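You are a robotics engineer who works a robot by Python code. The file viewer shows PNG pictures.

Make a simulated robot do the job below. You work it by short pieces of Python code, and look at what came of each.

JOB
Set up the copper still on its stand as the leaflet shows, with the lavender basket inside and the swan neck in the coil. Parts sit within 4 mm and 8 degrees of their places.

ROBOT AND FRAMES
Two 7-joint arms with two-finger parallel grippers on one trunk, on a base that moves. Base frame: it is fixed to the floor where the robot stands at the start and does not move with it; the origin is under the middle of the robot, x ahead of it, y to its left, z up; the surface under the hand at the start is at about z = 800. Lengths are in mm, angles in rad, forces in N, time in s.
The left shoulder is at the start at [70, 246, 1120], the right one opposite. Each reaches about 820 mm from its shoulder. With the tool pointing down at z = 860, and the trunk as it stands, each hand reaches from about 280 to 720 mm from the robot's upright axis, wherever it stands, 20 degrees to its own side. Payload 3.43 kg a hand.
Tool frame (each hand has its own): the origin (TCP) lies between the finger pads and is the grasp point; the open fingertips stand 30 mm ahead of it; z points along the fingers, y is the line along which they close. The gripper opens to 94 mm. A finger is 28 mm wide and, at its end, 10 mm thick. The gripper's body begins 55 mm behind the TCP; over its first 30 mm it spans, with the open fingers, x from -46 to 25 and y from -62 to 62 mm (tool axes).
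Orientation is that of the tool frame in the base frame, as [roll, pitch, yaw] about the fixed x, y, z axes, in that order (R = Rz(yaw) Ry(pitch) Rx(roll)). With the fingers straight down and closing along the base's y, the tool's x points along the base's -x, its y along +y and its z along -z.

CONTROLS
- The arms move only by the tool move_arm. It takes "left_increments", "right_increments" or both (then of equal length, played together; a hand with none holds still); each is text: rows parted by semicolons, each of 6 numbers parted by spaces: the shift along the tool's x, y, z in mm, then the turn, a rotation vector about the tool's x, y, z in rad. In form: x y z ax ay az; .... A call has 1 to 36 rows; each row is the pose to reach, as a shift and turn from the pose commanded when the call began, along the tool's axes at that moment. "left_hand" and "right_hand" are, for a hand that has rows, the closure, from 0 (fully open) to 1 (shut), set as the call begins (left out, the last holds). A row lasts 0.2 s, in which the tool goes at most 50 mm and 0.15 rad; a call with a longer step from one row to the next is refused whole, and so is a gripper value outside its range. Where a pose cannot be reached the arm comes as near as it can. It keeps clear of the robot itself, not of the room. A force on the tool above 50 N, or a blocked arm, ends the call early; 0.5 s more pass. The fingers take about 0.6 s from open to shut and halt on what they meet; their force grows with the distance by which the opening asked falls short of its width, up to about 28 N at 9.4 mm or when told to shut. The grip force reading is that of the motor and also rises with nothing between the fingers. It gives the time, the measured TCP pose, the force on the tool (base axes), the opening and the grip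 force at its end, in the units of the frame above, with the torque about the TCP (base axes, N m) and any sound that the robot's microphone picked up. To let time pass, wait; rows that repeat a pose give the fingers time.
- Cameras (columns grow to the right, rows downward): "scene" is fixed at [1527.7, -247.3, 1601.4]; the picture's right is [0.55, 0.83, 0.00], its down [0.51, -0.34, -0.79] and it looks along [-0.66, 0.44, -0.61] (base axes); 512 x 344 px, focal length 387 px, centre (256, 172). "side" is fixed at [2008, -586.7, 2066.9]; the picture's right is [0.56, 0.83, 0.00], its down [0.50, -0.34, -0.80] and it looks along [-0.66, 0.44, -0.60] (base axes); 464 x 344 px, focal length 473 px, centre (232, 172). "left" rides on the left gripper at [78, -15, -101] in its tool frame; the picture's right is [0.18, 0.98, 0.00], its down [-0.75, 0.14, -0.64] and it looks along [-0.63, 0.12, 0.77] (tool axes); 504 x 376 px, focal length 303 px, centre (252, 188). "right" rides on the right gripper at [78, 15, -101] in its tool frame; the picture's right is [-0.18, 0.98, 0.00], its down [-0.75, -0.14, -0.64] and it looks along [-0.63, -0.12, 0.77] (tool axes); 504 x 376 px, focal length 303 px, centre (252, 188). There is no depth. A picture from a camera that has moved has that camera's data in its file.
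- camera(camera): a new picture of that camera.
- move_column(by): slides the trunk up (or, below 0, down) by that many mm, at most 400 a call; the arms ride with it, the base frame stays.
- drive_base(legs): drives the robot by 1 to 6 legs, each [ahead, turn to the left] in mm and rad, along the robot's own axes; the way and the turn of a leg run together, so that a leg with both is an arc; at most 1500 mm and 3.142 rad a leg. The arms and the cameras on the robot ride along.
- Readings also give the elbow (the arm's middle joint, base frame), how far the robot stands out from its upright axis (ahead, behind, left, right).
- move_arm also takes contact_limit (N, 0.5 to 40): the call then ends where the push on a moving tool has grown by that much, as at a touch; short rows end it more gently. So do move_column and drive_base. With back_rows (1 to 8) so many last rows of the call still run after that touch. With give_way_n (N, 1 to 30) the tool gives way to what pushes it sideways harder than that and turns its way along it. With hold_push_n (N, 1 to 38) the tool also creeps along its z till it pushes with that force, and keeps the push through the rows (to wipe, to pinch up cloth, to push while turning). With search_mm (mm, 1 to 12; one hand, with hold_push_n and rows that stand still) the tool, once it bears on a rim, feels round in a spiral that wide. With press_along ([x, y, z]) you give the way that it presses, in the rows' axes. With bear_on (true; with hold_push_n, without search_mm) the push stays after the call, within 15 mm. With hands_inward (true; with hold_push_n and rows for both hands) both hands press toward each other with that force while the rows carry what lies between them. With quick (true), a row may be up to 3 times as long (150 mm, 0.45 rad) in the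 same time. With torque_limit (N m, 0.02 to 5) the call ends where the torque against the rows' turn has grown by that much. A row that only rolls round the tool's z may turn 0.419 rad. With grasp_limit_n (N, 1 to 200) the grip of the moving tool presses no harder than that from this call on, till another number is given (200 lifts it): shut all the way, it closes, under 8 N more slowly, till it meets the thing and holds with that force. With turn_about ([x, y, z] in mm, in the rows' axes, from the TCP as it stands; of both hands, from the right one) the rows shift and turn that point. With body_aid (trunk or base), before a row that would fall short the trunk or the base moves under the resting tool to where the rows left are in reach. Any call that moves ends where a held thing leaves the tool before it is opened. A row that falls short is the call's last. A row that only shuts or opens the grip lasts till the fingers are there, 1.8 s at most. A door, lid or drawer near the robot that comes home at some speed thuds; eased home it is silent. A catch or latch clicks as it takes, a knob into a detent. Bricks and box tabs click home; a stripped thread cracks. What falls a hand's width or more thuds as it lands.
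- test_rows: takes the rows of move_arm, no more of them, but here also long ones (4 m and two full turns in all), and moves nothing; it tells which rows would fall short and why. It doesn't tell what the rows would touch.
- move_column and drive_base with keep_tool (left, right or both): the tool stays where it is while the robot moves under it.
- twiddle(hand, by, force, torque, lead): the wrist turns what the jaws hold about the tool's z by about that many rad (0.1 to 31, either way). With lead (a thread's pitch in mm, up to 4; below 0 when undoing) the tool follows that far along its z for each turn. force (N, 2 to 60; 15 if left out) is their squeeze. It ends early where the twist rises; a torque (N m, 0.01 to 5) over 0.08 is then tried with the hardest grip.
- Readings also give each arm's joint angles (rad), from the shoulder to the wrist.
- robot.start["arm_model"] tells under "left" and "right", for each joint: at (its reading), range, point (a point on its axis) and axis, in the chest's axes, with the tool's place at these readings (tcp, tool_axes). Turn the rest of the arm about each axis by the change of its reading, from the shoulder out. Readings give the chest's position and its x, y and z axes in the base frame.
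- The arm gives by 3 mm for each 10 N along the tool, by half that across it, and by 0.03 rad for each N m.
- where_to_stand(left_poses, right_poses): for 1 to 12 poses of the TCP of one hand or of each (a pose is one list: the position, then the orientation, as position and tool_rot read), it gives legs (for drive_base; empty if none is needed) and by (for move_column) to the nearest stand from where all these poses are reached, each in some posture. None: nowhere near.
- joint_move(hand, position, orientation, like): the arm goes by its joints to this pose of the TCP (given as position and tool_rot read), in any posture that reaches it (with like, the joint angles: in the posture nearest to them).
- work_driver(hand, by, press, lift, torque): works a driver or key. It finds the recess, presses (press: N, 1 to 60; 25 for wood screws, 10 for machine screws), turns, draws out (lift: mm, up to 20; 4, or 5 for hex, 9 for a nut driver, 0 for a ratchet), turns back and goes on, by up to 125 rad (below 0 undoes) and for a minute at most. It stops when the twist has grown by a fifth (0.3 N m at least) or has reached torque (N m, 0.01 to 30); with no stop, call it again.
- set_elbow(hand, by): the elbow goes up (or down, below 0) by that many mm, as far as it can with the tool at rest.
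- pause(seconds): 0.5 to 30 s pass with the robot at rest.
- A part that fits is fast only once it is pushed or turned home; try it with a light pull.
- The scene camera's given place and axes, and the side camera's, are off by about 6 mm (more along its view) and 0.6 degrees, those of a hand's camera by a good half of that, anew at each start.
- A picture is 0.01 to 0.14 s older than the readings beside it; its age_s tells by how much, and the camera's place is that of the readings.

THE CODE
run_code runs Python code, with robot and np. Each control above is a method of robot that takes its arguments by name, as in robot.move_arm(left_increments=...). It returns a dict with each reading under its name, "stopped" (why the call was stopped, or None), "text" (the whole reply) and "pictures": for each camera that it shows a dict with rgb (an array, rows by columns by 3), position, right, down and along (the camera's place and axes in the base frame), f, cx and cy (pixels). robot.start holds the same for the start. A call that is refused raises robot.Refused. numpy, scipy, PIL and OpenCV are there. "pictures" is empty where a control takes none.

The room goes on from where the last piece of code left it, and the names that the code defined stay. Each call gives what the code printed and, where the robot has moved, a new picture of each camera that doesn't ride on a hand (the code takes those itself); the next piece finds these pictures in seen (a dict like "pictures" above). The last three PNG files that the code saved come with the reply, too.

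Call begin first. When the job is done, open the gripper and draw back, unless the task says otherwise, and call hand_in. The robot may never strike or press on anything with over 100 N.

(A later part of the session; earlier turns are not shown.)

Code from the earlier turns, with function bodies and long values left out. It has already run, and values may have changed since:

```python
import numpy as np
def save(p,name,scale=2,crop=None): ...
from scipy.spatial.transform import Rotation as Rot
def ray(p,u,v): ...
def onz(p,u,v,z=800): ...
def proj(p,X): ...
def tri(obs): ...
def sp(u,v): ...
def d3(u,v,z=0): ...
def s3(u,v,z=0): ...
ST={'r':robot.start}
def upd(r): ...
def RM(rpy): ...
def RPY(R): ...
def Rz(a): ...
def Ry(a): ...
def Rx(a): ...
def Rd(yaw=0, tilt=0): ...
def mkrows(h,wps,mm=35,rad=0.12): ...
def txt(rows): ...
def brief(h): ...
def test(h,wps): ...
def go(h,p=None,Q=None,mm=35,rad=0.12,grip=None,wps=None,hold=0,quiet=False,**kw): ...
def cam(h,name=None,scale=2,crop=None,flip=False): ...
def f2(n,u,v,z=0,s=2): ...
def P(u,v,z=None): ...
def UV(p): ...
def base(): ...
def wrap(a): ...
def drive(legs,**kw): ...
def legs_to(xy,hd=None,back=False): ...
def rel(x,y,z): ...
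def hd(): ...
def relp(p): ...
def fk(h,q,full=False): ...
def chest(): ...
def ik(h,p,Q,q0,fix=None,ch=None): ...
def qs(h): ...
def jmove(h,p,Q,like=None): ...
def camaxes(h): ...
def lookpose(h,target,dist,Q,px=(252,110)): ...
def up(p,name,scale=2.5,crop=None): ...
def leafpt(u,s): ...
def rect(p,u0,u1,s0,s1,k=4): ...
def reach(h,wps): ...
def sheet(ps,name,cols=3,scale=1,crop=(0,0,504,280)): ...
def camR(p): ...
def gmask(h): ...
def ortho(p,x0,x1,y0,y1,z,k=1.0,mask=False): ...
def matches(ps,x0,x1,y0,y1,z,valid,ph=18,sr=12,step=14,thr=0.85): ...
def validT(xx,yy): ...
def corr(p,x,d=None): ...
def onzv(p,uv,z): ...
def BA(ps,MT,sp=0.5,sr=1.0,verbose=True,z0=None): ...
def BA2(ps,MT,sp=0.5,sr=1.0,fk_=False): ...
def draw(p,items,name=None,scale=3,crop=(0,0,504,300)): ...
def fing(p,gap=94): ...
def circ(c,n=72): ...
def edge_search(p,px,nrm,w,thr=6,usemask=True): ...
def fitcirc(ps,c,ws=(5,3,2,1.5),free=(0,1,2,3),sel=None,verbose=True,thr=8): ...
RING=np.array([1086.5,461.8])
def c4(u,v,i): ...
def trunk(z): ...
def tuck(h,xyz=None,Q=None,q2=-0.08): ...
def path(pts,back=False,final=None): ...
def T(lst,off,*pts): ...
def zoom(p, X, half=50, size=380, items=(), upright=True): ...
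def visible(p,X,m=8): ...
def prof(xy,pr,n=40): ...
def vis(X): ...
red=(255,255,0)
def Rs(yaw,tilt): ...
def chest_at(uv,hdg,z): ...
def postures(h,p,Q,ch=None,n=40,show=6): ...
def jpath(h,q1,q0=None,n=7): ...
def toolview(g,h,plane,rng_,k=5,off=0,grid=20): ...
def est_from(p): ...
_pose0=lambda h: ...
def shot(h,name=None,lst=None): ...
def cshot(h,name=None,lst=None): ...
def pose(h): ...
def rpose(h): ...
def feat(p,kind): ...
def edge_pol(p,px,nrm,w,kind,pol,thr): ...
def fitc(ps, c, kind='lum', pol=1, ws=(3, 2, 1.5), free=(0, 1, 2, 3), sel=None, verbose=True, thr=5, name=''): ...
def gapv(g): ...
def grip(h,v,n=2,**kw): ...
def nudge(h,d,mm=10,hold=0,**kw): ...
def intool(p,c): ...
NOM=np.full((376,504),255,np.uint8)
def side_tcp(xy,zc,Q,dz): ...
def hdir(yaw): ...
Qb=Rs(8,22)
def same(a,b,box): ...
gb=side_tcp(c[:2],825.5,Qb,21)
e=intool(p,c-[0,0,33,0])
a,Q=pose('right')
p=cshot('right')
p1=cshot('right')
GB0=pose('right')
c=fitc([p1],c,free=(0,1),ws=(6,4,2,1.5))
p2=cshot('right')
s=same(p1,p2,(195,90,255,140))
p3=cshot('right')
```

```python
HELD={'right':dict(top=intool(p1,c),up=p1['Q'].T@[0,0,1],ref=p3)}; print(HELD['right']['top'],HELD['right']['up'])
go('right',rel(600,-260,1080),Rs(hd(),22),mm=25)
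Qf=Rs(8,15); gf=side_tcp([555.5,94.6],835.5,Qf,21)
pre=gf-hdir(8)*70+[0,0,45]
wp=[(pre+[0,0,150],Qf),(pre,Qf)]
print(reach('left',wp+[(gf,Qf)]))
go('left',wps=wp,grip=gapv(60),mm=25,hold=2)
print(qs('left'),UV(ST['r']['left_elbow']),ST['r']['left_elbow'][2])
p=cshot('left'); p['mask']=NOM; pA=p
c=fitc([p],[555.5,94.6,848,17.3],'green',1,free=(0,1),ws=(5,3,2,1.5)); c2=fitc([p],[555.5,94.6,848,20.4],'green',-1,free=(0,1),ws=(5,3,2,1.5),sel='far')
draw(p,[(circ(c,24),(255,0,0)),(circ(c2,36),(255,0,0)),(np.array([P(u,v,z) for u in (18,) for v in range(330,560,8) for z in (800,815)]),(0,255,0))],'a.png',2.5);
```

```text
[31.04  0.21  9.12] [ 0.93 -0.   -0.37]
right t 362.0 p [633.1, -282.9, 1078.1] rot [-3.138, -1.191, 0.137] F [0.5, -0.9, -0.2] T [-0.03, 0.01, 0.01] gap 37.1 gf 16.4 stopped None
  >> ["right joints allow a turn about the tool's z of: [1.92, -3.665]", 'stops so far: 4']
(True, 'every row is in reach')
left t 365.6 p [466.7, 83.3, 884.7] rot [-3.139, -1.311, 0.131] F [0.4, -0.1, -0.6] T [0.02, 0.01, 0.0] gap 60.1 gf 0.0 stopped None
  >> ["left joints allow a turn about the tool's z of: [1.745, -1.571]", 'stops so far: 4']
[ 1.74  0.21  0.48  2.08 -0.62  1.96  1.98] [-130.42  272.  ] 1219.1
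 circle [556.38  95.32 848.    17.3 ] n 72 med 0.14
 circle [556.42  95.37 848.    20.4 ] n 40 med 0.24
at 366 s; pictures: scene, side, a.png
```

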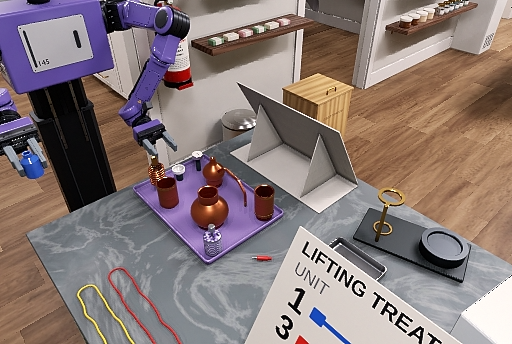

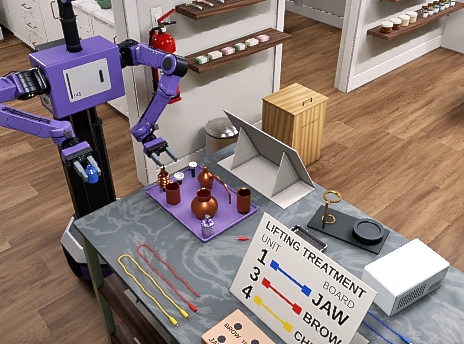

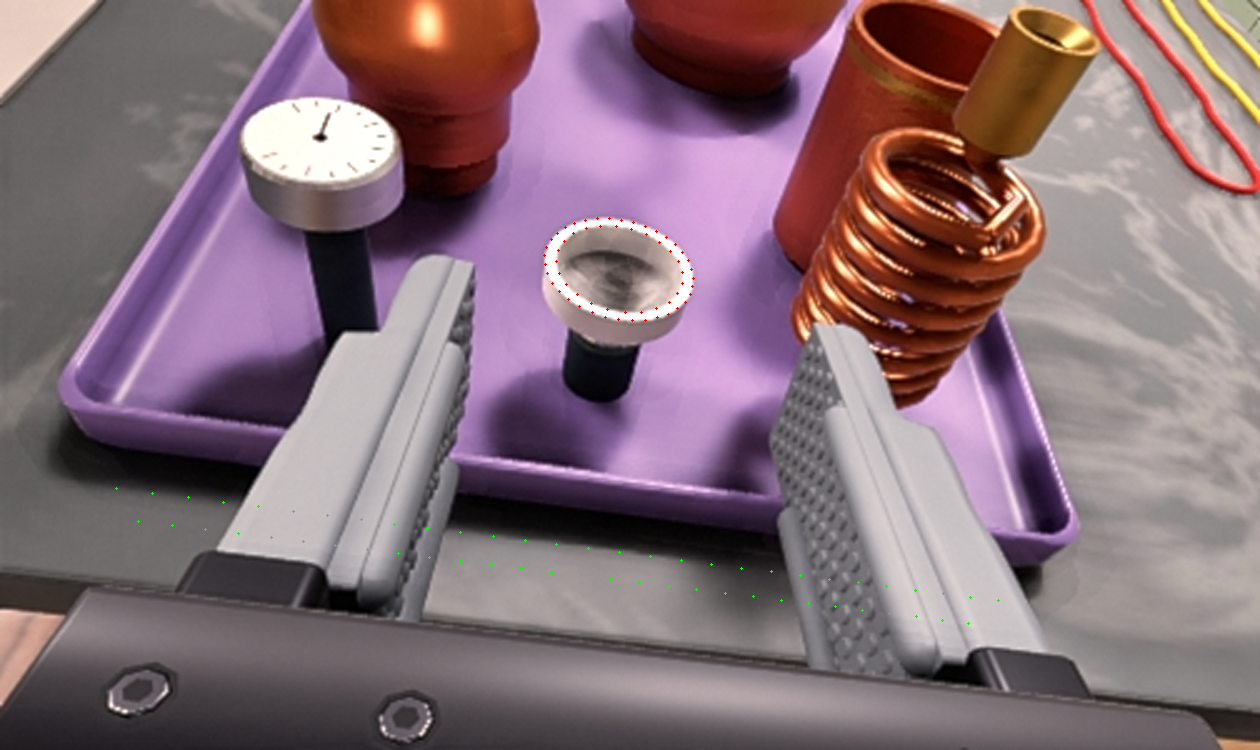

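```python
bq=onz(p,600/2.5,513/2.5,800); print(UV(bq),[ (z,UV(onz(p,600/2.5,476/2.5,z))[0].round()) for z in (812,816,820,824)])
gf=side_tcp([556,95.2],835.5,Qf,21)
r=go('left',wps=[(gf-hdir(8)*25+[0,0,22],Qf),(gf+[0,0,4],Qf),(gf,Qf)],mm=7,contact_limit=4)
p=cshot('left'); p['mask']=NOM; print(p['tcp'],gf)
c=fitc([p],[556,95.2,848,17.3],'green',1,free=(0,1),ws=(8,4,2,1.5)); print(intool(p,c-[0,0,12.5,0]))
c3=fitc([p],c,'green',1,free=(0,1,2),ws=(2,1.5)); print(intool(p,c3-[0,0,12.5,0]))
draw(p,[(circ(c,24),(255,0,0)),(circ(c+[0,0,0,3.1],36),(255,0,0)),(fing(p,p['gap']),(0,255,0))],'a.png',4,(100,40,400,260));
```

```text
[ 38.55 445.79] [(812, np.float64(43.0)), (816, np.float64(40.0)), (820, np.float64(37.0)), (824, np.float64(34.0))]
left t 369.5 p [536.7, 92.6, 841.2] rot [-3.14, -1.308, 0.144] F [-0.5, 0.1, -0.4] T [-0.02, -0.03, 0.0] gap 60.1 gf 0.1 stopped None
  >> ["left joints allow a turn about the tool's z of: [2.094, -1.396]", 'stops so far: 4']
[536.2   93.54 840.78] [535.91  92.38 840.94]
 circle [555.69  95.78 848.    17.3 ] n 72 med 0.23
[-0.03  0.6  20.31]
 circle [555.88  95.77 847.81  17.3 ] n 72 med 0.13
[-0.17  0.63 20.54]
at 369 s; pictures: scene, side, a.png
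```

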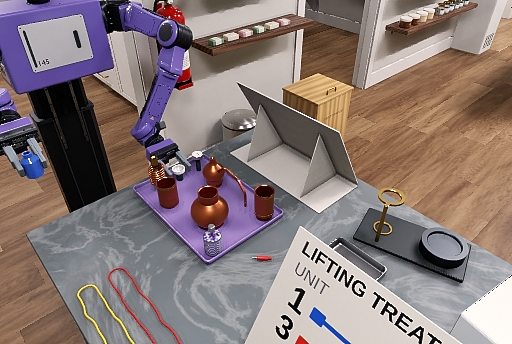

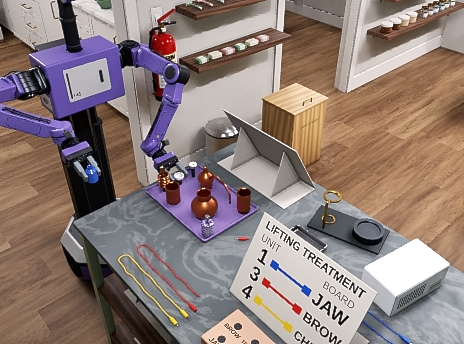

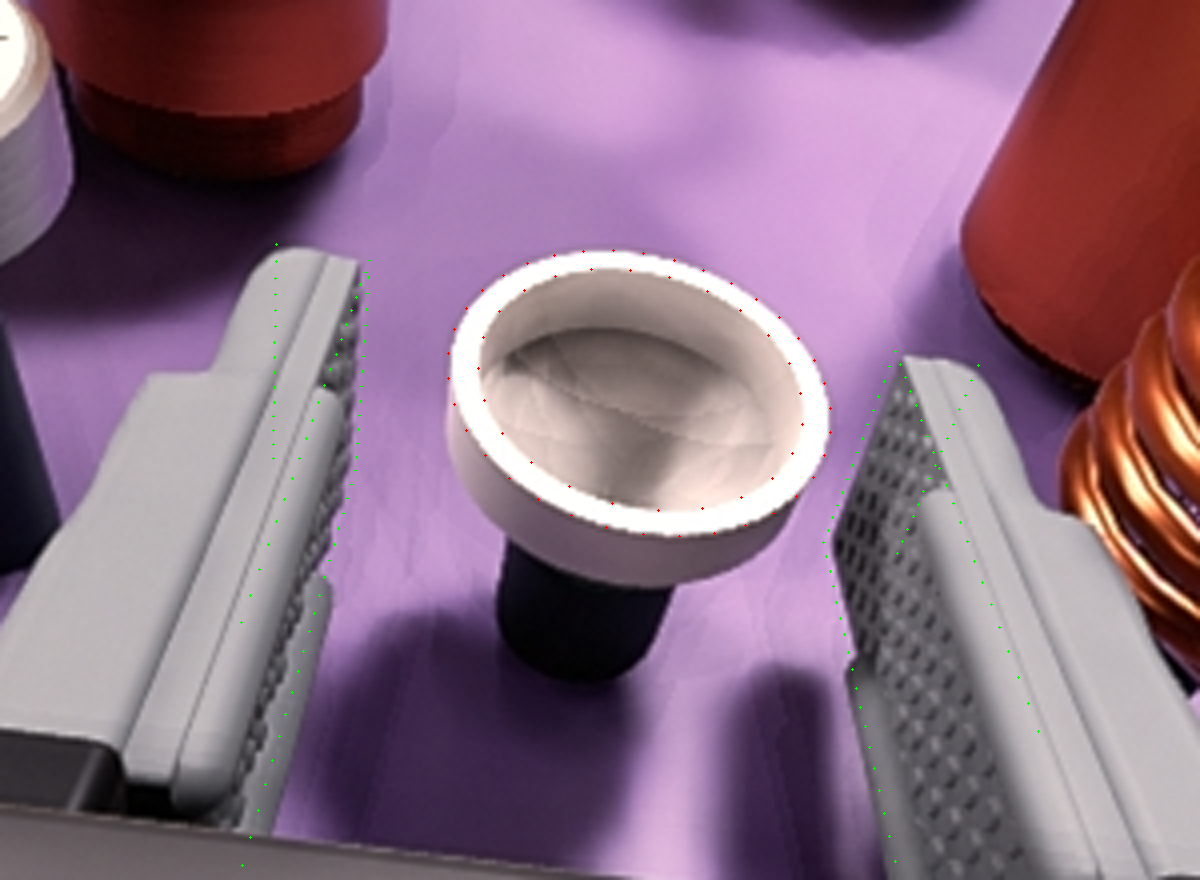

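```python
a,Q=pose('left'); nudge('left',Q@[0,0.5,-0.6]+[0,0,0.5],hold=1)
grip('left',1.0,n=7,grasp_limit_n=14); p1=cshot('left'); p1['mask']=NOM; GF0=pose('left')
nudge('left',[0,0,5],mm=1.5,hold=2,contact_limit=5); p2=cshot('left')
s=same(p1,p2,(225,105,290,170)); print(s)
if abs(s[0])+abs(s[1])<3:
    r=nudge('left',[0,0,30],mm=3,contact_limit=5)
    if not r['stopped']: nudge('left',[0,0,30],mm=10,hold=2)
p3=cshot('left'); print(same(p1,p3,(225,105,290,170)))
sheet([p1,p2,p3],'a.png',3,1.6,(100,60,400,280))
```

```text
left t 370.1 p [537.2, 92.9, 841.8] rot [3.141, -1.309, 0.144] F [-0.6, 0.3, 0.8] T [-0.04, 0.0, -0.01] gap 60.1 gf 0.0 stopped None
  >> ["left joints allow a turn about the tool's z of: [2.094, -1.396]", 'stops so far: 4']
left t 372.9 p [537.2, 93.1, 841.3] rot [-3.14, -1.307, 0.141] F [0.3, 0.1, 0.6] T [-0.01, -0.02, -0.03] gap 37.7 gf 14.3 stopped None
  >> ["left joints allow a turn about the tool's z of: [2.094, -1.396]", 'stops so far: 4']
left t 374.3 p [537.3, 92.4, 847.3] rot [-3.14, -1.308, 0.141] F [0.9, -1.3, -1.3] T [0.0, 0.02, 0.01] gap 37.7 gf 13.7 stopped None
  >> ["left joints allow a turn about the tool's z of: [2.094, -1.396]", 'stops so far: 4']
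(np.int64(0), np.int64(0), 1.0)
left t 376.8 p [536.7, 92.4, 876.2] rot [3.141, -1.308, 0.144] F [-0.5, 0.6, -0.1] T [0.0, 0.0, -0.01] gap 37.7 gf 14.2 stopped None
  >> ["left joints allow a turn about the tool's z of: [1.92, -1.571]", 'stops so far: 4']
left t 377.8 p [536.2, 93.6, 907.0] rot [3.141, -1.308, 0.144] F [0.2, -0.1, 0.1] T [0.07, -0.01, 0.01] gap 37.7 gf 14.4 stopped None
  >> ["left joints allow a turn about the tool's z of: [1.92, -2.269]", 'stops so far: 4']
(np.int64(0), np.int64(0), 0.97)
at 378 s; pictures: scene, side, a.png
```

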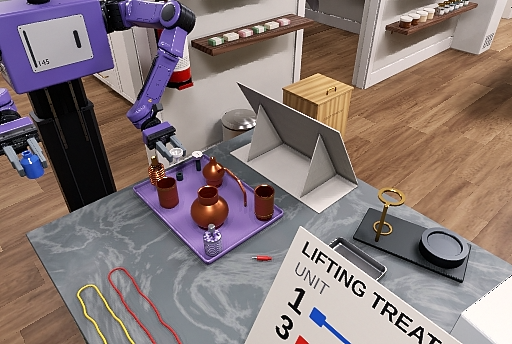

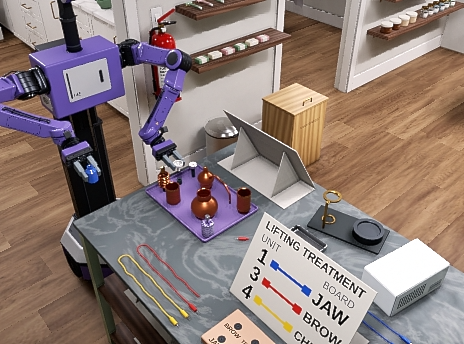

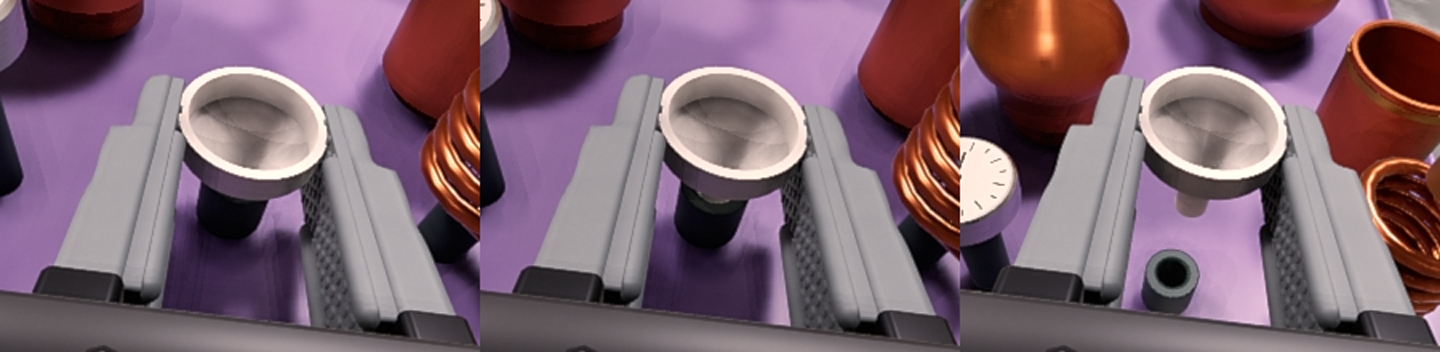

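```python
p=p3; p['mask']=NOM; a=p['tcp']
c=fitc([p],[*(a+p['Q']@[12,0,17]),17.3],'green',1,free=(0,1,2),ws=(8,4,2,1.5)); print(intool(p,c))
HELD['left']=dict(top=intool(p,c),up=p['Q'].T@[0,0,1],ref=p3)
draw(p,[(circ(c,24),(255,0,0))]+[(circ([c[0],c[1],c[2]-L_,4.5],24),col) for L_,col in ((35,(255,0,0)),(40,(0,255,0)),(45,(0,0,255)))],'a.png',8,(190,90,320,220));
go('left',wps=[(a+[0,0,130],Qf),(rel(620,170,1130),Rs(hd(),15))],mm=20)
print(qs('left'),relp(ST['r']['left_elbow']),qs('right'),relp(ST['r']['right_elbow']),ST['r']['stands out'])
```

```text
circle [555.77  96.23 913.39  17.3 ] n 72 med 0.13
[12.34 -0.19 17.51]
left t 381.1 p [597.8, 147.1, 1130.9] rot [-3.14, -1.307, 0.135] F [-0.6, 0.1, 0.9] T [-0.01, 0.01, 0.04] gap 37.7 gf 14.3 stopped None
  >> ["left joints allow a turn about the tool's z of: [2.618, -2.618]", 'stops so far: 4']
[2.29 0.67 0.72 2.05 0.05 1.15 1.71] [ 262.35  410.41 1339.1 ] [2.21 1.06 0.71 2.13 0.03 0.98 1.5 ] [ 212.7  -487.19 1272.4 ] [654.0, 272.0, 488.0, 567.0]
at 381 s; pictures: scene, side, a.png
```

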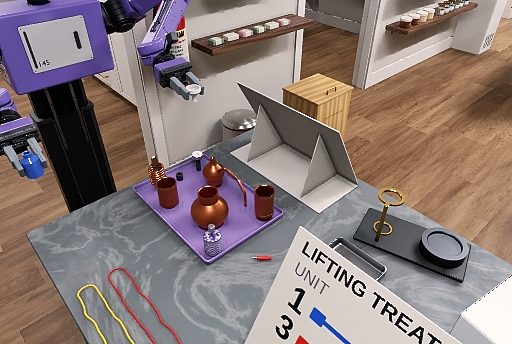

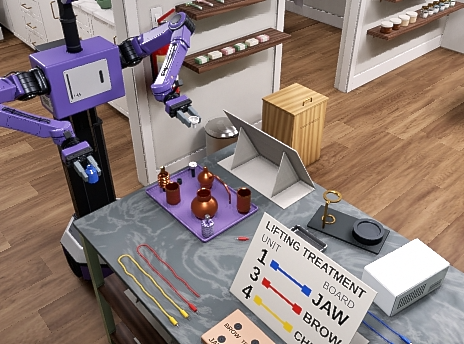

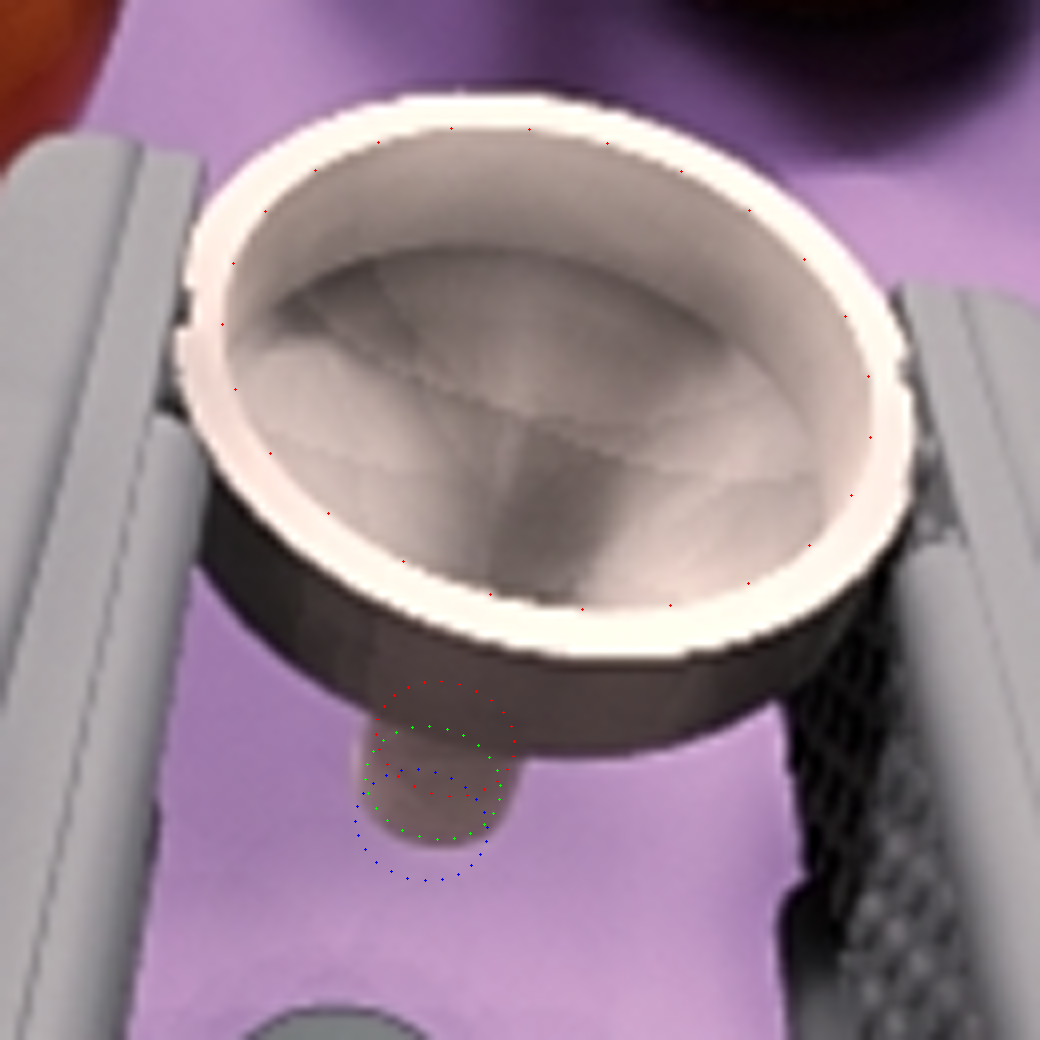

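```python
go('right',rel(620,-170,1130),Rs(hd(),22),mm=20)
trunk(1250)
for h in ('left','right'):
    r=upd(robot.set_elbow(hand=h,by=70)); brief(h); print(qs(h),relp(r[h+'_elbow']),r['stands out'])
```

```text
right t 383.0 p [642.8, -188.9, 1129.7] rot [3.126, -1.185, 0.152] F [0.2, -0.1, -1.0] T [0.0, -0.01, -0.01] gap 37.1 gf 16.3 stopped None
  >> ["right joints allow a turn about the tool's z of: [2.618, -3.316]", 'stops so far: 4']
chest [4.9, -107.4, 1249.1]
left t 385.6 p [596.2, 145.8, 1183.5] rot [3.138, -1.307, 0.138] F [-0.2, -0.4, 0.6] T [-0.02, -0.01, 0.0] gap 37.7 gf 14.1 stopped None
  >> ['stops so far: 4']
[2.54 0.33 0.41 2.05 0.12 0.99 2.18] [ 251.8   327.88 1459.3 ] [655.0, 272.0, 397.0, 500.0]
right t 386.9 p [643.6, -188.6, 1182.9] rot [3.129, -1.185, 0.152] F [0.4, -0.9, 0.0] T [0.02, 0.02, -0.01] gap 37.1 gf 16.9 stopped None
  >> ['stops so far: 4']
[2.48 0.49 0.55 2.02 0.34 0.93 1.85] [ 251.92 -367.65 1442.3 ] [655.0, 272.0, 396.0, 443.0]
at 387 s; pictures: scene, side
```

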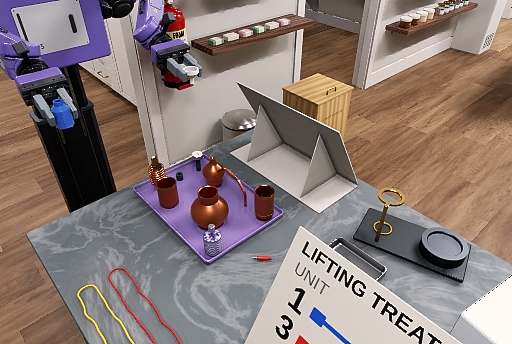

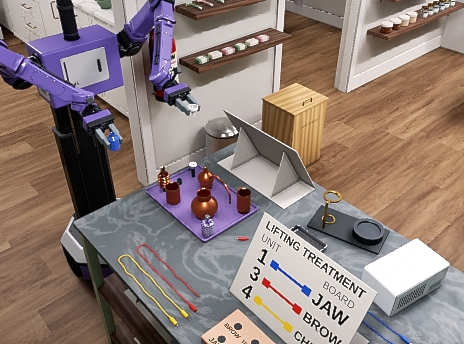

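```python
def nullwalk(h,p,Q,q2,q=None):
    q=qs(h) if q is None else q; q,e=ik(h,p,Q,q)
    for t in np.linspace(q[1],q2,12)[1:]:
        q_,e=ik(h,p,Q,q,fix=(1,t))
        if e>1: break
        q=q_
    return q
def devi(h,q1):
    q0=qs(h); a0,B0=fk(h,q0); a1,B1=fk(h,q1)
    return max(np.linalg.norm(fk(h,q0+(q1-q0)*t)[0]-(a0+(a1-a0)*t)) for t in (.25,.5,.75)), max(np.degrees(Rot.from_matrix(B0.T@fk(h,q0+(q1-q0)*t)[1]).magnitude()) for t in (.25,.5,.75))
a,Q=pose('left'); q=nullwalk('left',a,Q,-0.03); print(qs('left'),q,fk('left',q,1)[2][3],devi('left',q))
if devi('left',q)[0]<40: jmove('left',a,Q,q)
print(same(HELD['left']['ref'],cshot('left'),(225,105,290,170)),same(HELD['right']['ref'],cshot('right'),(195,90,255,140)))
```

```text
[2.54 0.33 0.41 2.05 0.11 0.99 2.18] [ 2.65 -0.03  0.21  2.06  0.09  0.86  2.66] [230.8  231.15 242.11] (np.float64(6.153325064584827), np.float64(0.7085487631487033))
left t 388.1 p [595.0, 145.0, 1182.4] rot [3.138, -1.308, 0.137] F [0.7, -0.3, -0.2] T [0.02, 0.02, -0.01] gap 37.7 gf 14.4 stopped None
  >> ['stops so far: 4']
[2.635, 0.051, 0.251, 2.056, 0.096, 0.888, 2.553] [ 234.96  253.89 1488.6 ] [655.0, 272.0, 312.0, 443.0]
(np.int64(0), np.int64(0), 0.87) (np.int64(0), np.int64(0), 0.98)
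at 388 s; pictures: scene, side
```

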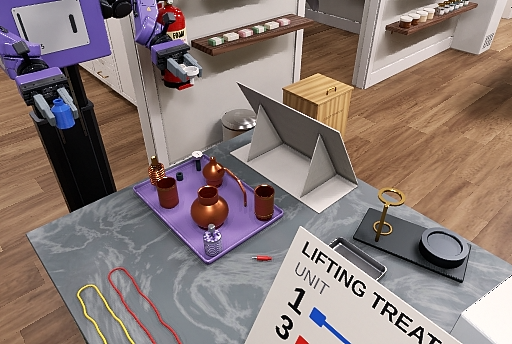

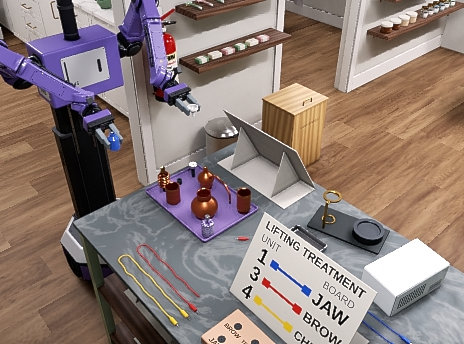

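```python
OUT=[(-345,15),(-318,-130),(-255,-225),(-105,-372)]
ok=path(OUT+[(620,-430)],final=-82)
print(same(HELD['left']['ref'],cshot('left'),(225,105,290,170)),same(HELD['right']['ref'],cshot('right'),(195,90,255,140)))
```

```text
base [   3.3 -108.6] uv [-489.24  566.02] hd 85.1 out [654.0, 272.0, 313.0, 443.0] stopped None ['stops so far: 4']
base [ 71.  462.3] uv [-342.74   10.1 ] hd 83.6 out [653.0, 272.0, 313.0, 443.0] stopped None ['stops so far: 4']
base [ 75.2 603.7] uv [-318.9  -129.34] hd 87.8 out [653.0, 272.0, 313.0, 443.0] stopped None ['stops so far: 4']
base [125.3 707.1] uv [-254.9  -224.76] hd 64.3 out [654.0, 272.0, 313.0, 444.0] stopped None ['stops so far: 4']
base [254.7 872.7] uv [-103.71 -370.74] hd 51.9 out [653.0, 272.0, 314.0, 443.0] stopped None ['stops so far: 4']
base [255.3 870.2] uv [-103.47 -368.18] hd 12.7 out [655.0, 272.0, 315.0, 443.0] stopped None ['stops so far: 4']
base [ 965.2 1039.9] uv [ 623.14 -437.43] hd -80.5 out [655.0, 272.0, 315.0, 444.0] stopped None ['stops so far: 4']
(np.int64(0), np.int64(0), 0.79) (np.int64(0), np.int64(0), 0.89)
at 416 s; pictures: scene, side
```

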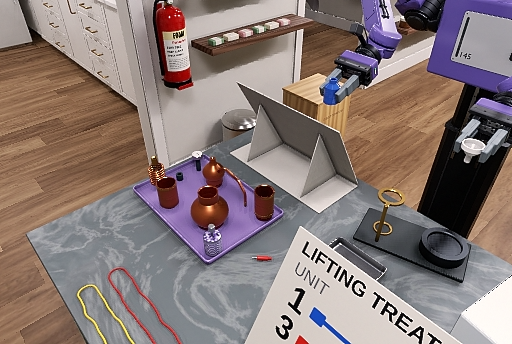

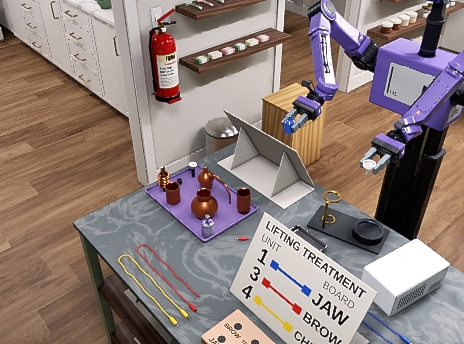

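```python
trunk(1200)
go('left',rel(600,260,1100),Rs(hd(),15),mm=20)
def upright(h,Qnom):
    # turn Qnom so that the held part's axis is vertical
    u=Qnom@HELD[h]['up']; u/=np.linalg.norm(u); ax=np.cross(u,[0,0,1.]); s=np.linalg.norm(ax)
    return Qnom if s<1e-9 else Rot.from_rotvec(ax/s*np.arctan2(s,u[2])).as_matrix()@Qnom
def tcp_for(h,Q,top): return np.array(top,float)-Q@HELD[h]['top']
Qp=upright('right',Rs(-68,22))
tg_=tcp_for('right',Qp,np.r_[RING,816.5+58.3])
pre=tg_-hdir(-68)*95+[0,0,20]
wp=[(pre+[0,0,290],Qp),(pre+[0,0,100],Qp),(pre,Qp)]
print(UV(pre),reach('right',wp+[(tg_,Qp)]))
go('right',wps=wp,mm=20,hold=2); print(qs('right'),UV(ST['r']['right_elbow']),ST['r']['right_elbow'][2])
p=cshot('right'); p['mask']=NOM; pA=p
c=fitc([p],[*RING,820.6,25.2],'warm',-1,free=(0,1),ws=(5,3,2),sel='far')
draw(p,[(circ([*RING,820.6,25.2],36),(255,0,0)),(circ([*RING,820.6,21],36),(255,0,0))],'a.png',2.5);
```

```text
chest [966.9, 1039.5, 1203.6]
left t 419.2 p [1321.9, 491.8, 1100.4] rot [3.14, -1.307, -1.408] F [0.1, -1.0, -0.3] T [-0.01, 0.01, -0.01] gap 37.7 gf 14.2 stopped None
  >> ["left joints allow a turn about the tool's z of: [1.222, -1.571]", 'stops so far: 4']
[635.24  40.31] (True, 'every row is in reach')
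right t 425.2 p [1043.9, 568.9, 869.8] rot [-3.137, -1.191, -1.192] F [-0.4, 0.0, -0.9] T [0.02, 0.0, -0.03] gap 37.1 gf 16.8 stopped None
  >> ["right joints allow a turn about the tool's z of: [2.618, -0.524]", 'stops so far: 4']
[ 1.8  -0.18  0.51  1.92 -0.25  1.63  2.2 ] [455.24 -79.82] 1240.4
 circle [1088.2   459.45  820.6    25.2 ] n 40 med 0.13
at 425 s; pictures: scene, side, a.png
```

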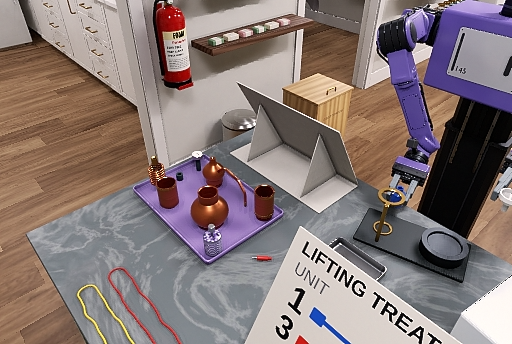

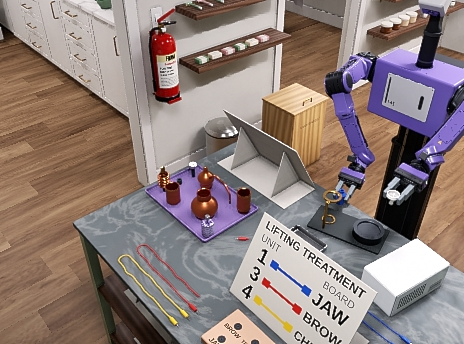

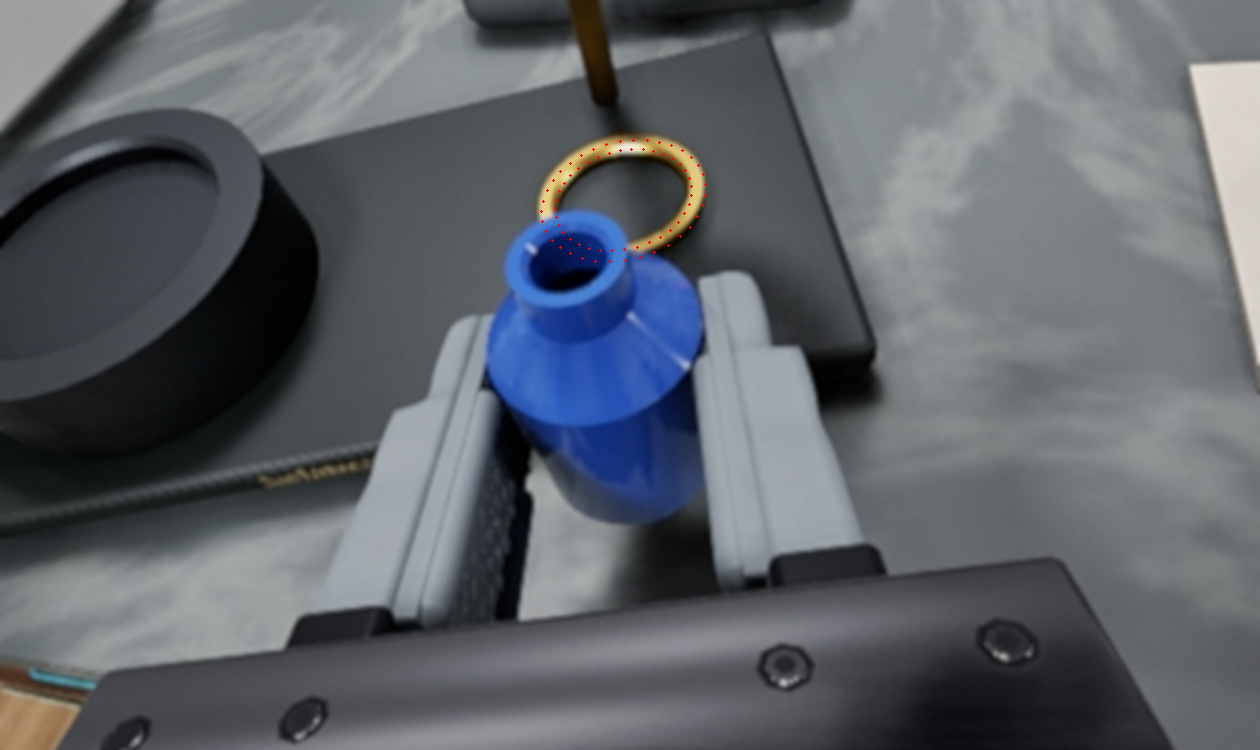

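```python
xy=np.array([1087.3,460.6])
t1=tcp_for('right',Qp,np.r_[xy,816.5+58.3+10])
go('right',wps=[(t1-hdir(-68)*40+[0,0,4],Qp),(t1,Qp)],mm=8,contact_limit=4)
p=cshot('right'); p['mask']=NOM
def held_top(p): return p['tcp']+p['Q']@HELD[p['h']]['top']
tp=held_top(p); print(tp)
c=fitc([p],[*xy,820.6,25.2],'warm',-1,free=(0,1),ws=(6,4,2),sel='near',thr=12)
draw(p,[(circ(c,48),(255,0,0)),(circ(c-[0,0,0,4.2],48),(255,0,0)),(circ([*tp,6.19],24),red),(circ([*tp[:2],tp[2]-58.3,19],48),red)],'a.png',5,(130,60,390,250));
```

```text
right t 429.6 p [1078.4, 480.0, 857.1] rot [-3.137, -1.19, -1.193] F [-0.4, 0.1, -0.4] T [0.01, 0.05, 0.04] gap 37.1 gf 17.0 stopped None
  >> ["right joints allow a turn about the tool's z of: [2.443, -0.873]", 'stops so far: 4']
[1086.62  460.99  882.32]
 circle [1086.82  462.14  820.6    25.2 ] n 3 med 0.08
at 430 s; pictures: scene, side, a.png
```

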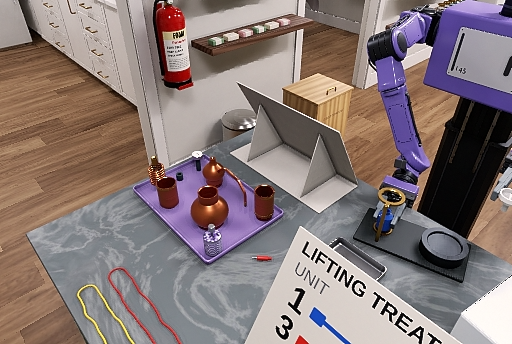

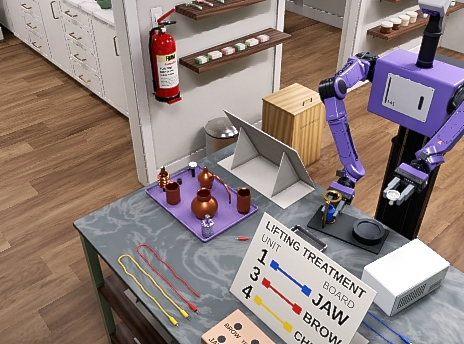

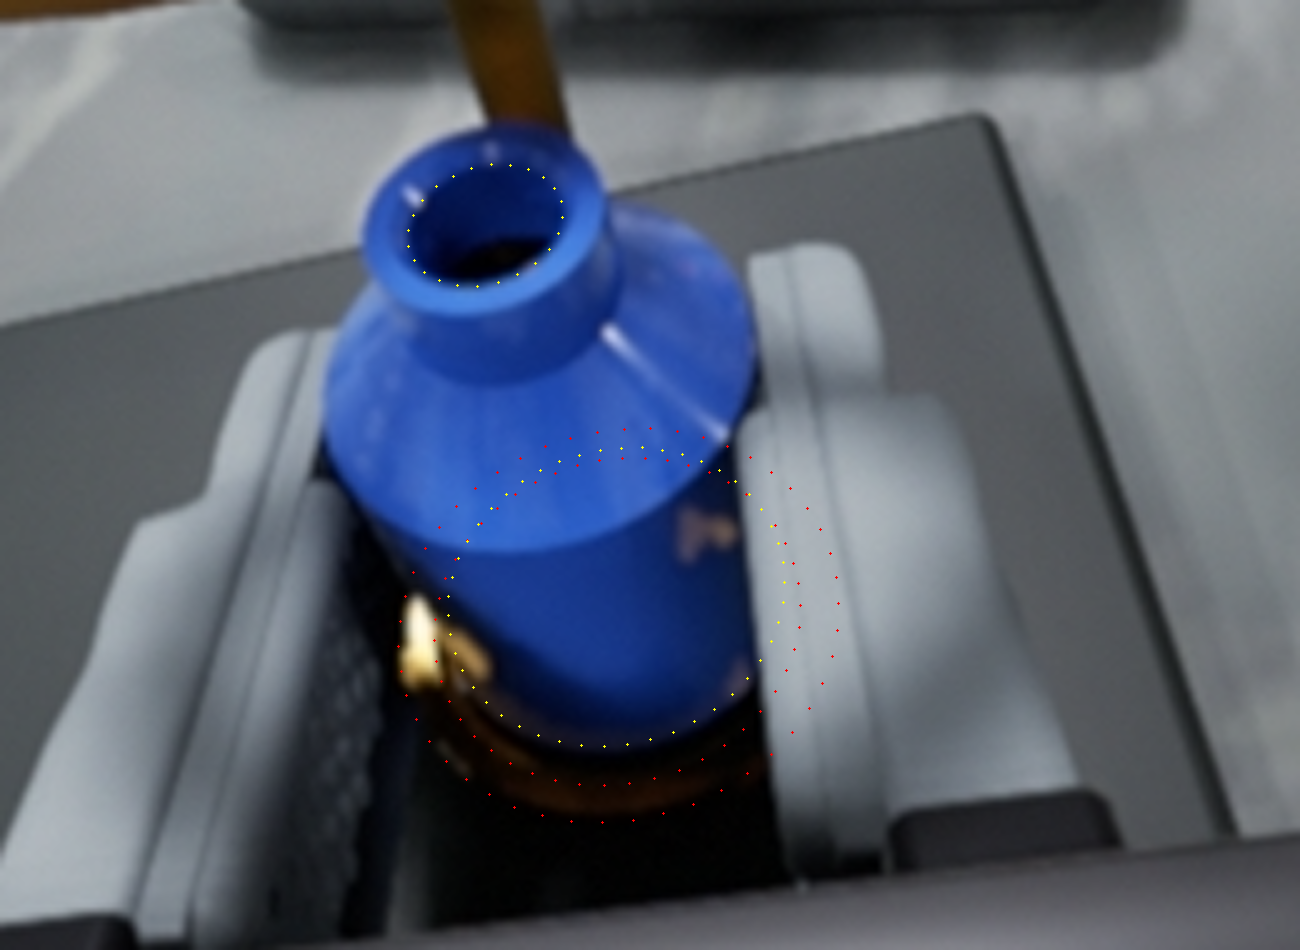

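```python
r=nudge('right',[0.4,-0.2,-13],mm=1.0,contact_limit=3)
p=cshot('right'); print(held_top(p))
r=upd(robot.pause(seconds=0.6)); brief('right')
draw(p,[],'a.png',5,(130,60,390,250));
```

```text
right t 432.9 p [1080.0, 477.3, 847.9] rot [-3.139, -1.193, -1.193] F [1.2, -1.1, 0.3] T [0.01, 0.02, -0.02] gap 37.1 gf 16.9 stopped stopped in row 14 (right hand): the force on the tool changed by as much as was asked; the commanded pose now lies on the row's line, as far along as the tool got
  >> ["right joints allow a turn about the tool's z of: [2.443, -0.873]", 'stops so far: 4', "stopped in row 14 (right hand): the force on the tool changed by as much as was asked; the commanded pose now lies on the row's line, as far along as the tool got"]
[1087.07  458.99  873.74]
right t 433.5 p [1079.9, 477.3, 847.9] rot [-3.139, -1.193, -1.193] F [0.7, 0.1, 0.6] T [-0.01, -0.01, -0.01] gap 37.1 gf 16.7 stopped None
  >> ['stops so far: 4']
at 433 s; pictures: scene, side, a.png
```

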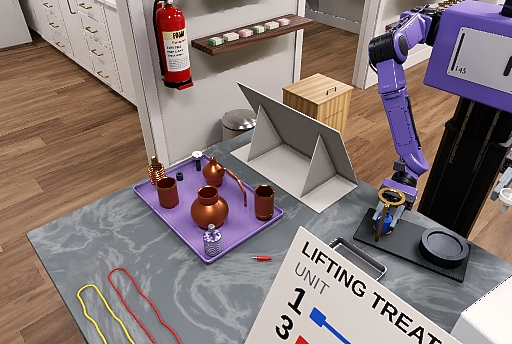

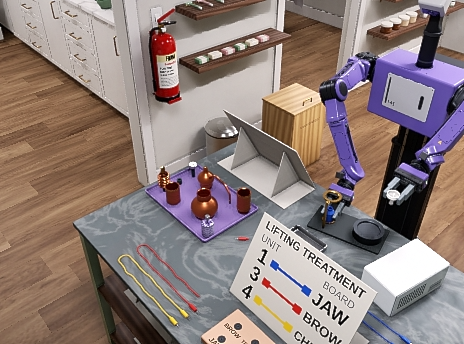

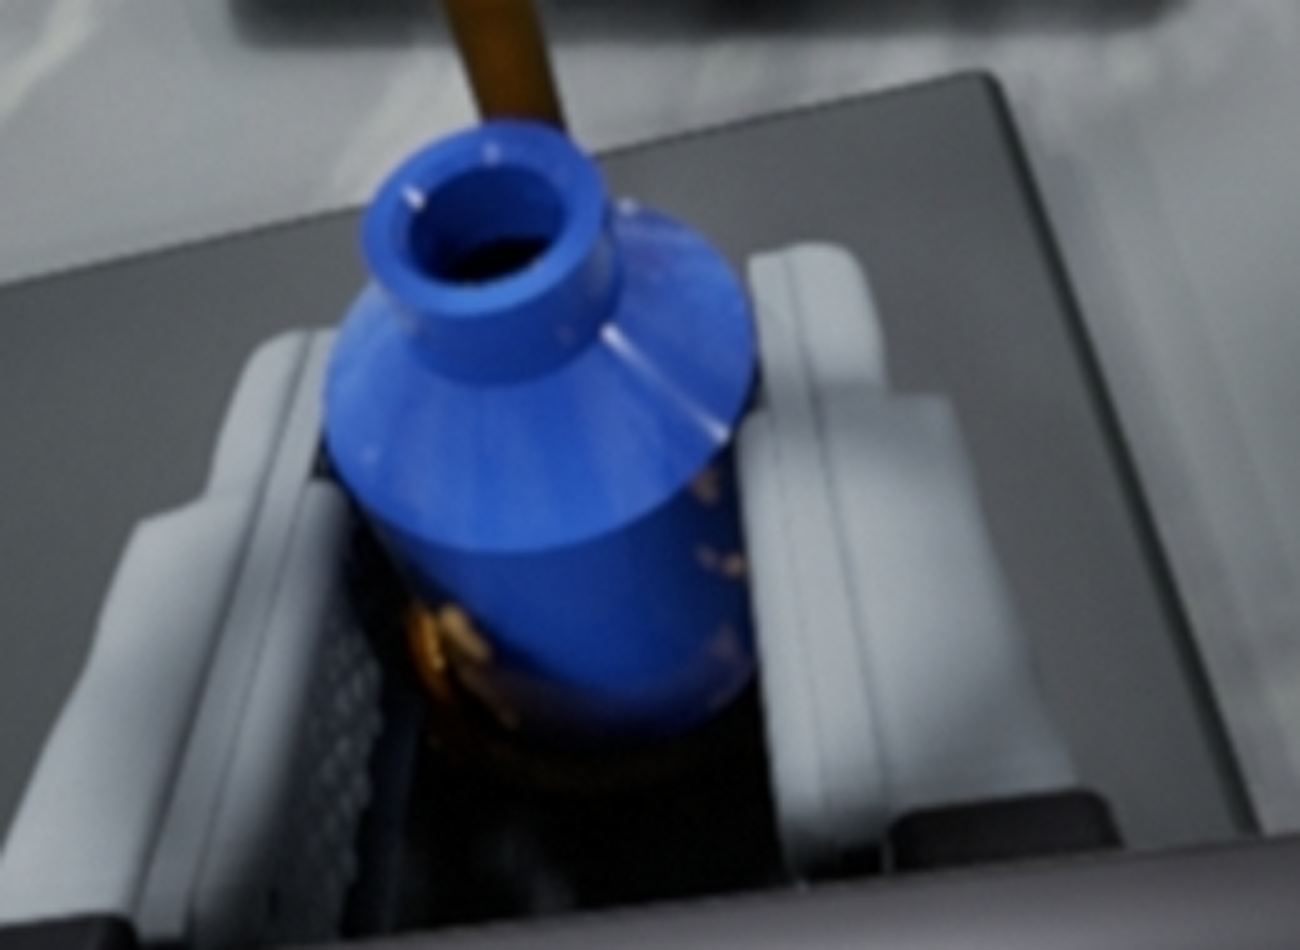

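```python
grip('right',gapv(56),n=5)
a,Q=pose('right')
go('right',wps=[(a-hdir(-68)*25+[0,0,4],Q),(a-hdir(-68)*80+[0,0,25],Q)],mm=8,hold=2)
p=cshot('right'); p['mask']=NOM; pB=p
c=fitc([p],[*RING,874.8,6.19],free=(0,1),ws=(6,4,2,1.5)); c2=fitc([p],[*RING,820.6,25.2],'warm',-1,free=(0,1),ws=(6,4,2),sel='near',thr=8)
draw(p,[(circ(c,24),red),(circ(c2,48),(255,0,0))],'a.png',4,(100,0,400,220));
```

```text
right t 434.8 p [1080.1, 477.2, 847.8] rot [-3.139, -1.193, -1.193] F [-0.7, 0.3, -0.3] T [-0.01, -0.02, -0.01] gap 56.2 gf 0.1 stopped None
  >> ["right joints allow a turn about the tool's z of: [2.443, -0.873]", 'stops so far: 4']
right t 437.7 p [1049.4, 552.8, 874.1] rot [-3.139, -1.193, -1.193] F [0.0, 0.0, 0.7] T [0.04, 0.01, 0.01] gap 56.2 gf 0.1 stopped None
  >> ["right joints allow a turn about the tool's z of: [2.618, -0.698]", 'stops so far: 4']
 circle [1086.55  460.23  874.8     6.19] n 72 med 0.25
 circle [1086.83  461.98  820.6    25.2 ] n 26 med 0.23
at 438 s; pictures: scene, side, a.png
```

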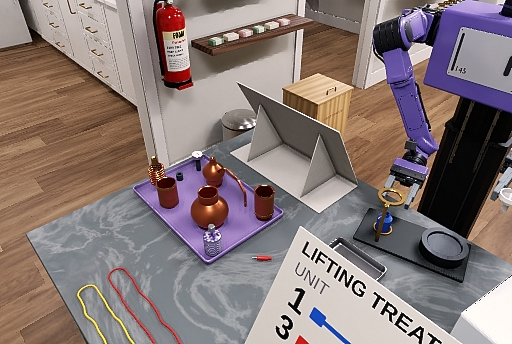

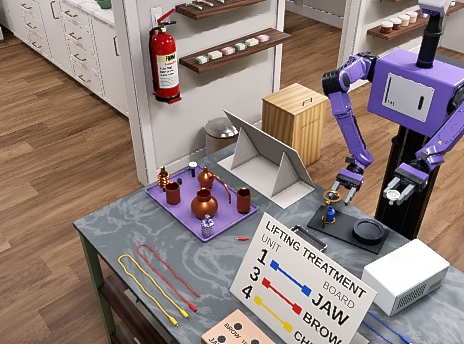

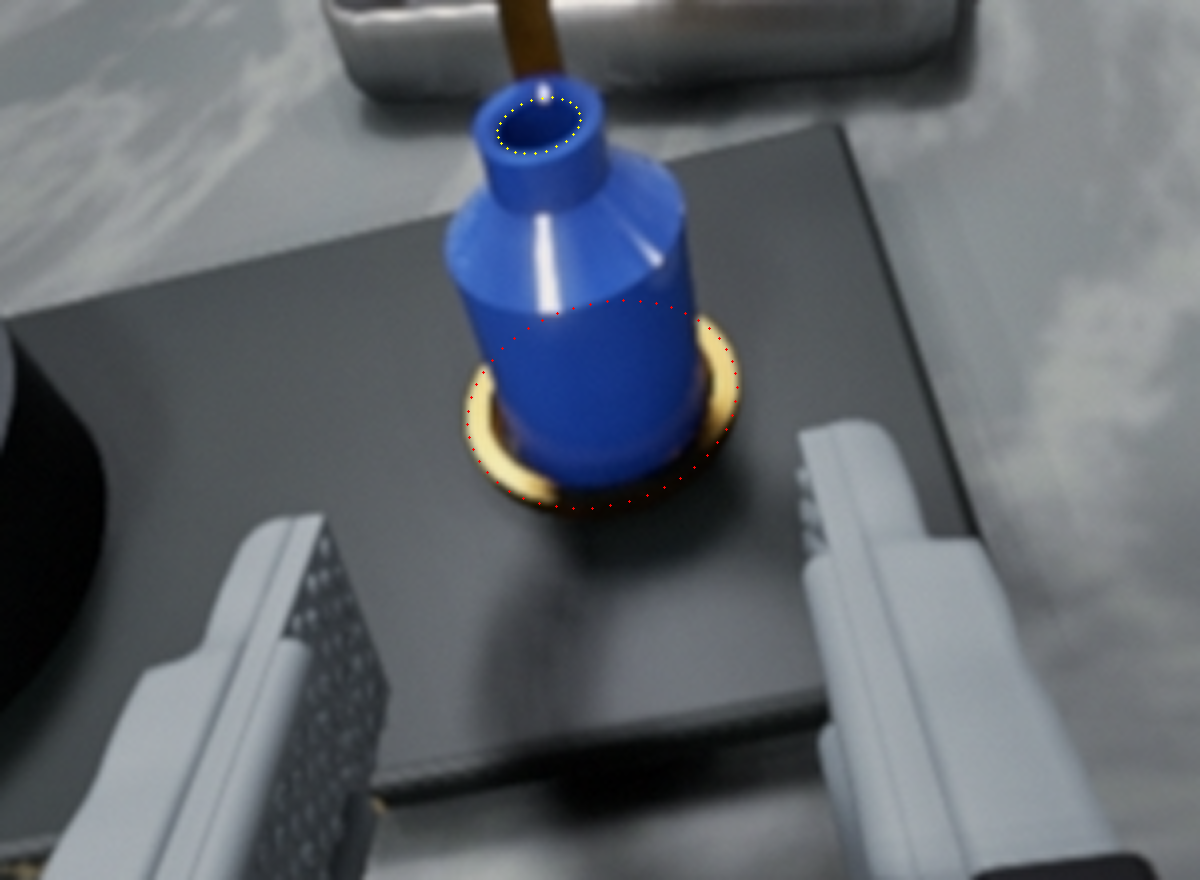

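```python
a,Q=pose('right')
Qo=Rs(-38,3); po=lookpose('right',np.r_[RING,885],330,Qo,(252,62)); print(UV(po),po[2],UV(po+Qo@[0,62,-55]),UV(po+Qo@[0,-62,-55]))
wp=[(a-hdir(-68)*70+[0,0,70],Q),(po,Qo)]
print(reach('right',wp))
go('right',wps=wp,mm=20,grip=gapv(56)); print(qs('right'),UV(ST['r']['right_elbow']),ST['r']['right_elbow'][2])
YF=-98
Qp=upright('left',Rs(YF,15)); t0=tcp_for('left',Qp,np.r_[RING,919]); pre=t0-hdir(YF)*75
print(UV(pre),pre[2],reach('left',[(pre+[0,0,80],Qp),(pre,Qp),(t0,Qp)]))
save(cshot('right'),'a.png')
```

```text
[513.44   1.44] 914.8603655541157 [430.69   5.  ] [519.89 -81.14]
(True, 'every row is in reach')
right t 440.5 p [917.1, 589.2, 914.4] rot [-3.001, -1.515, -0.799] F [-0.6, 0.5, 0.4] T [-0.01, -0.01, -0.03] gap 56.2 gf 0.0 stopped None
  >> ["right joints allow a turn about the tool's z of: [0.698, -3.142]", 'stops so far: 4']
[ 1.84 -0.12 -0.07  2.12 -1.48  2.25  2.25] [418.99 -75.52] 1250.9
[688.84  60.44] 911.6327806989971 (True, 'every row is in reach')
at 441 s; pictures: scene, side, a.png
```

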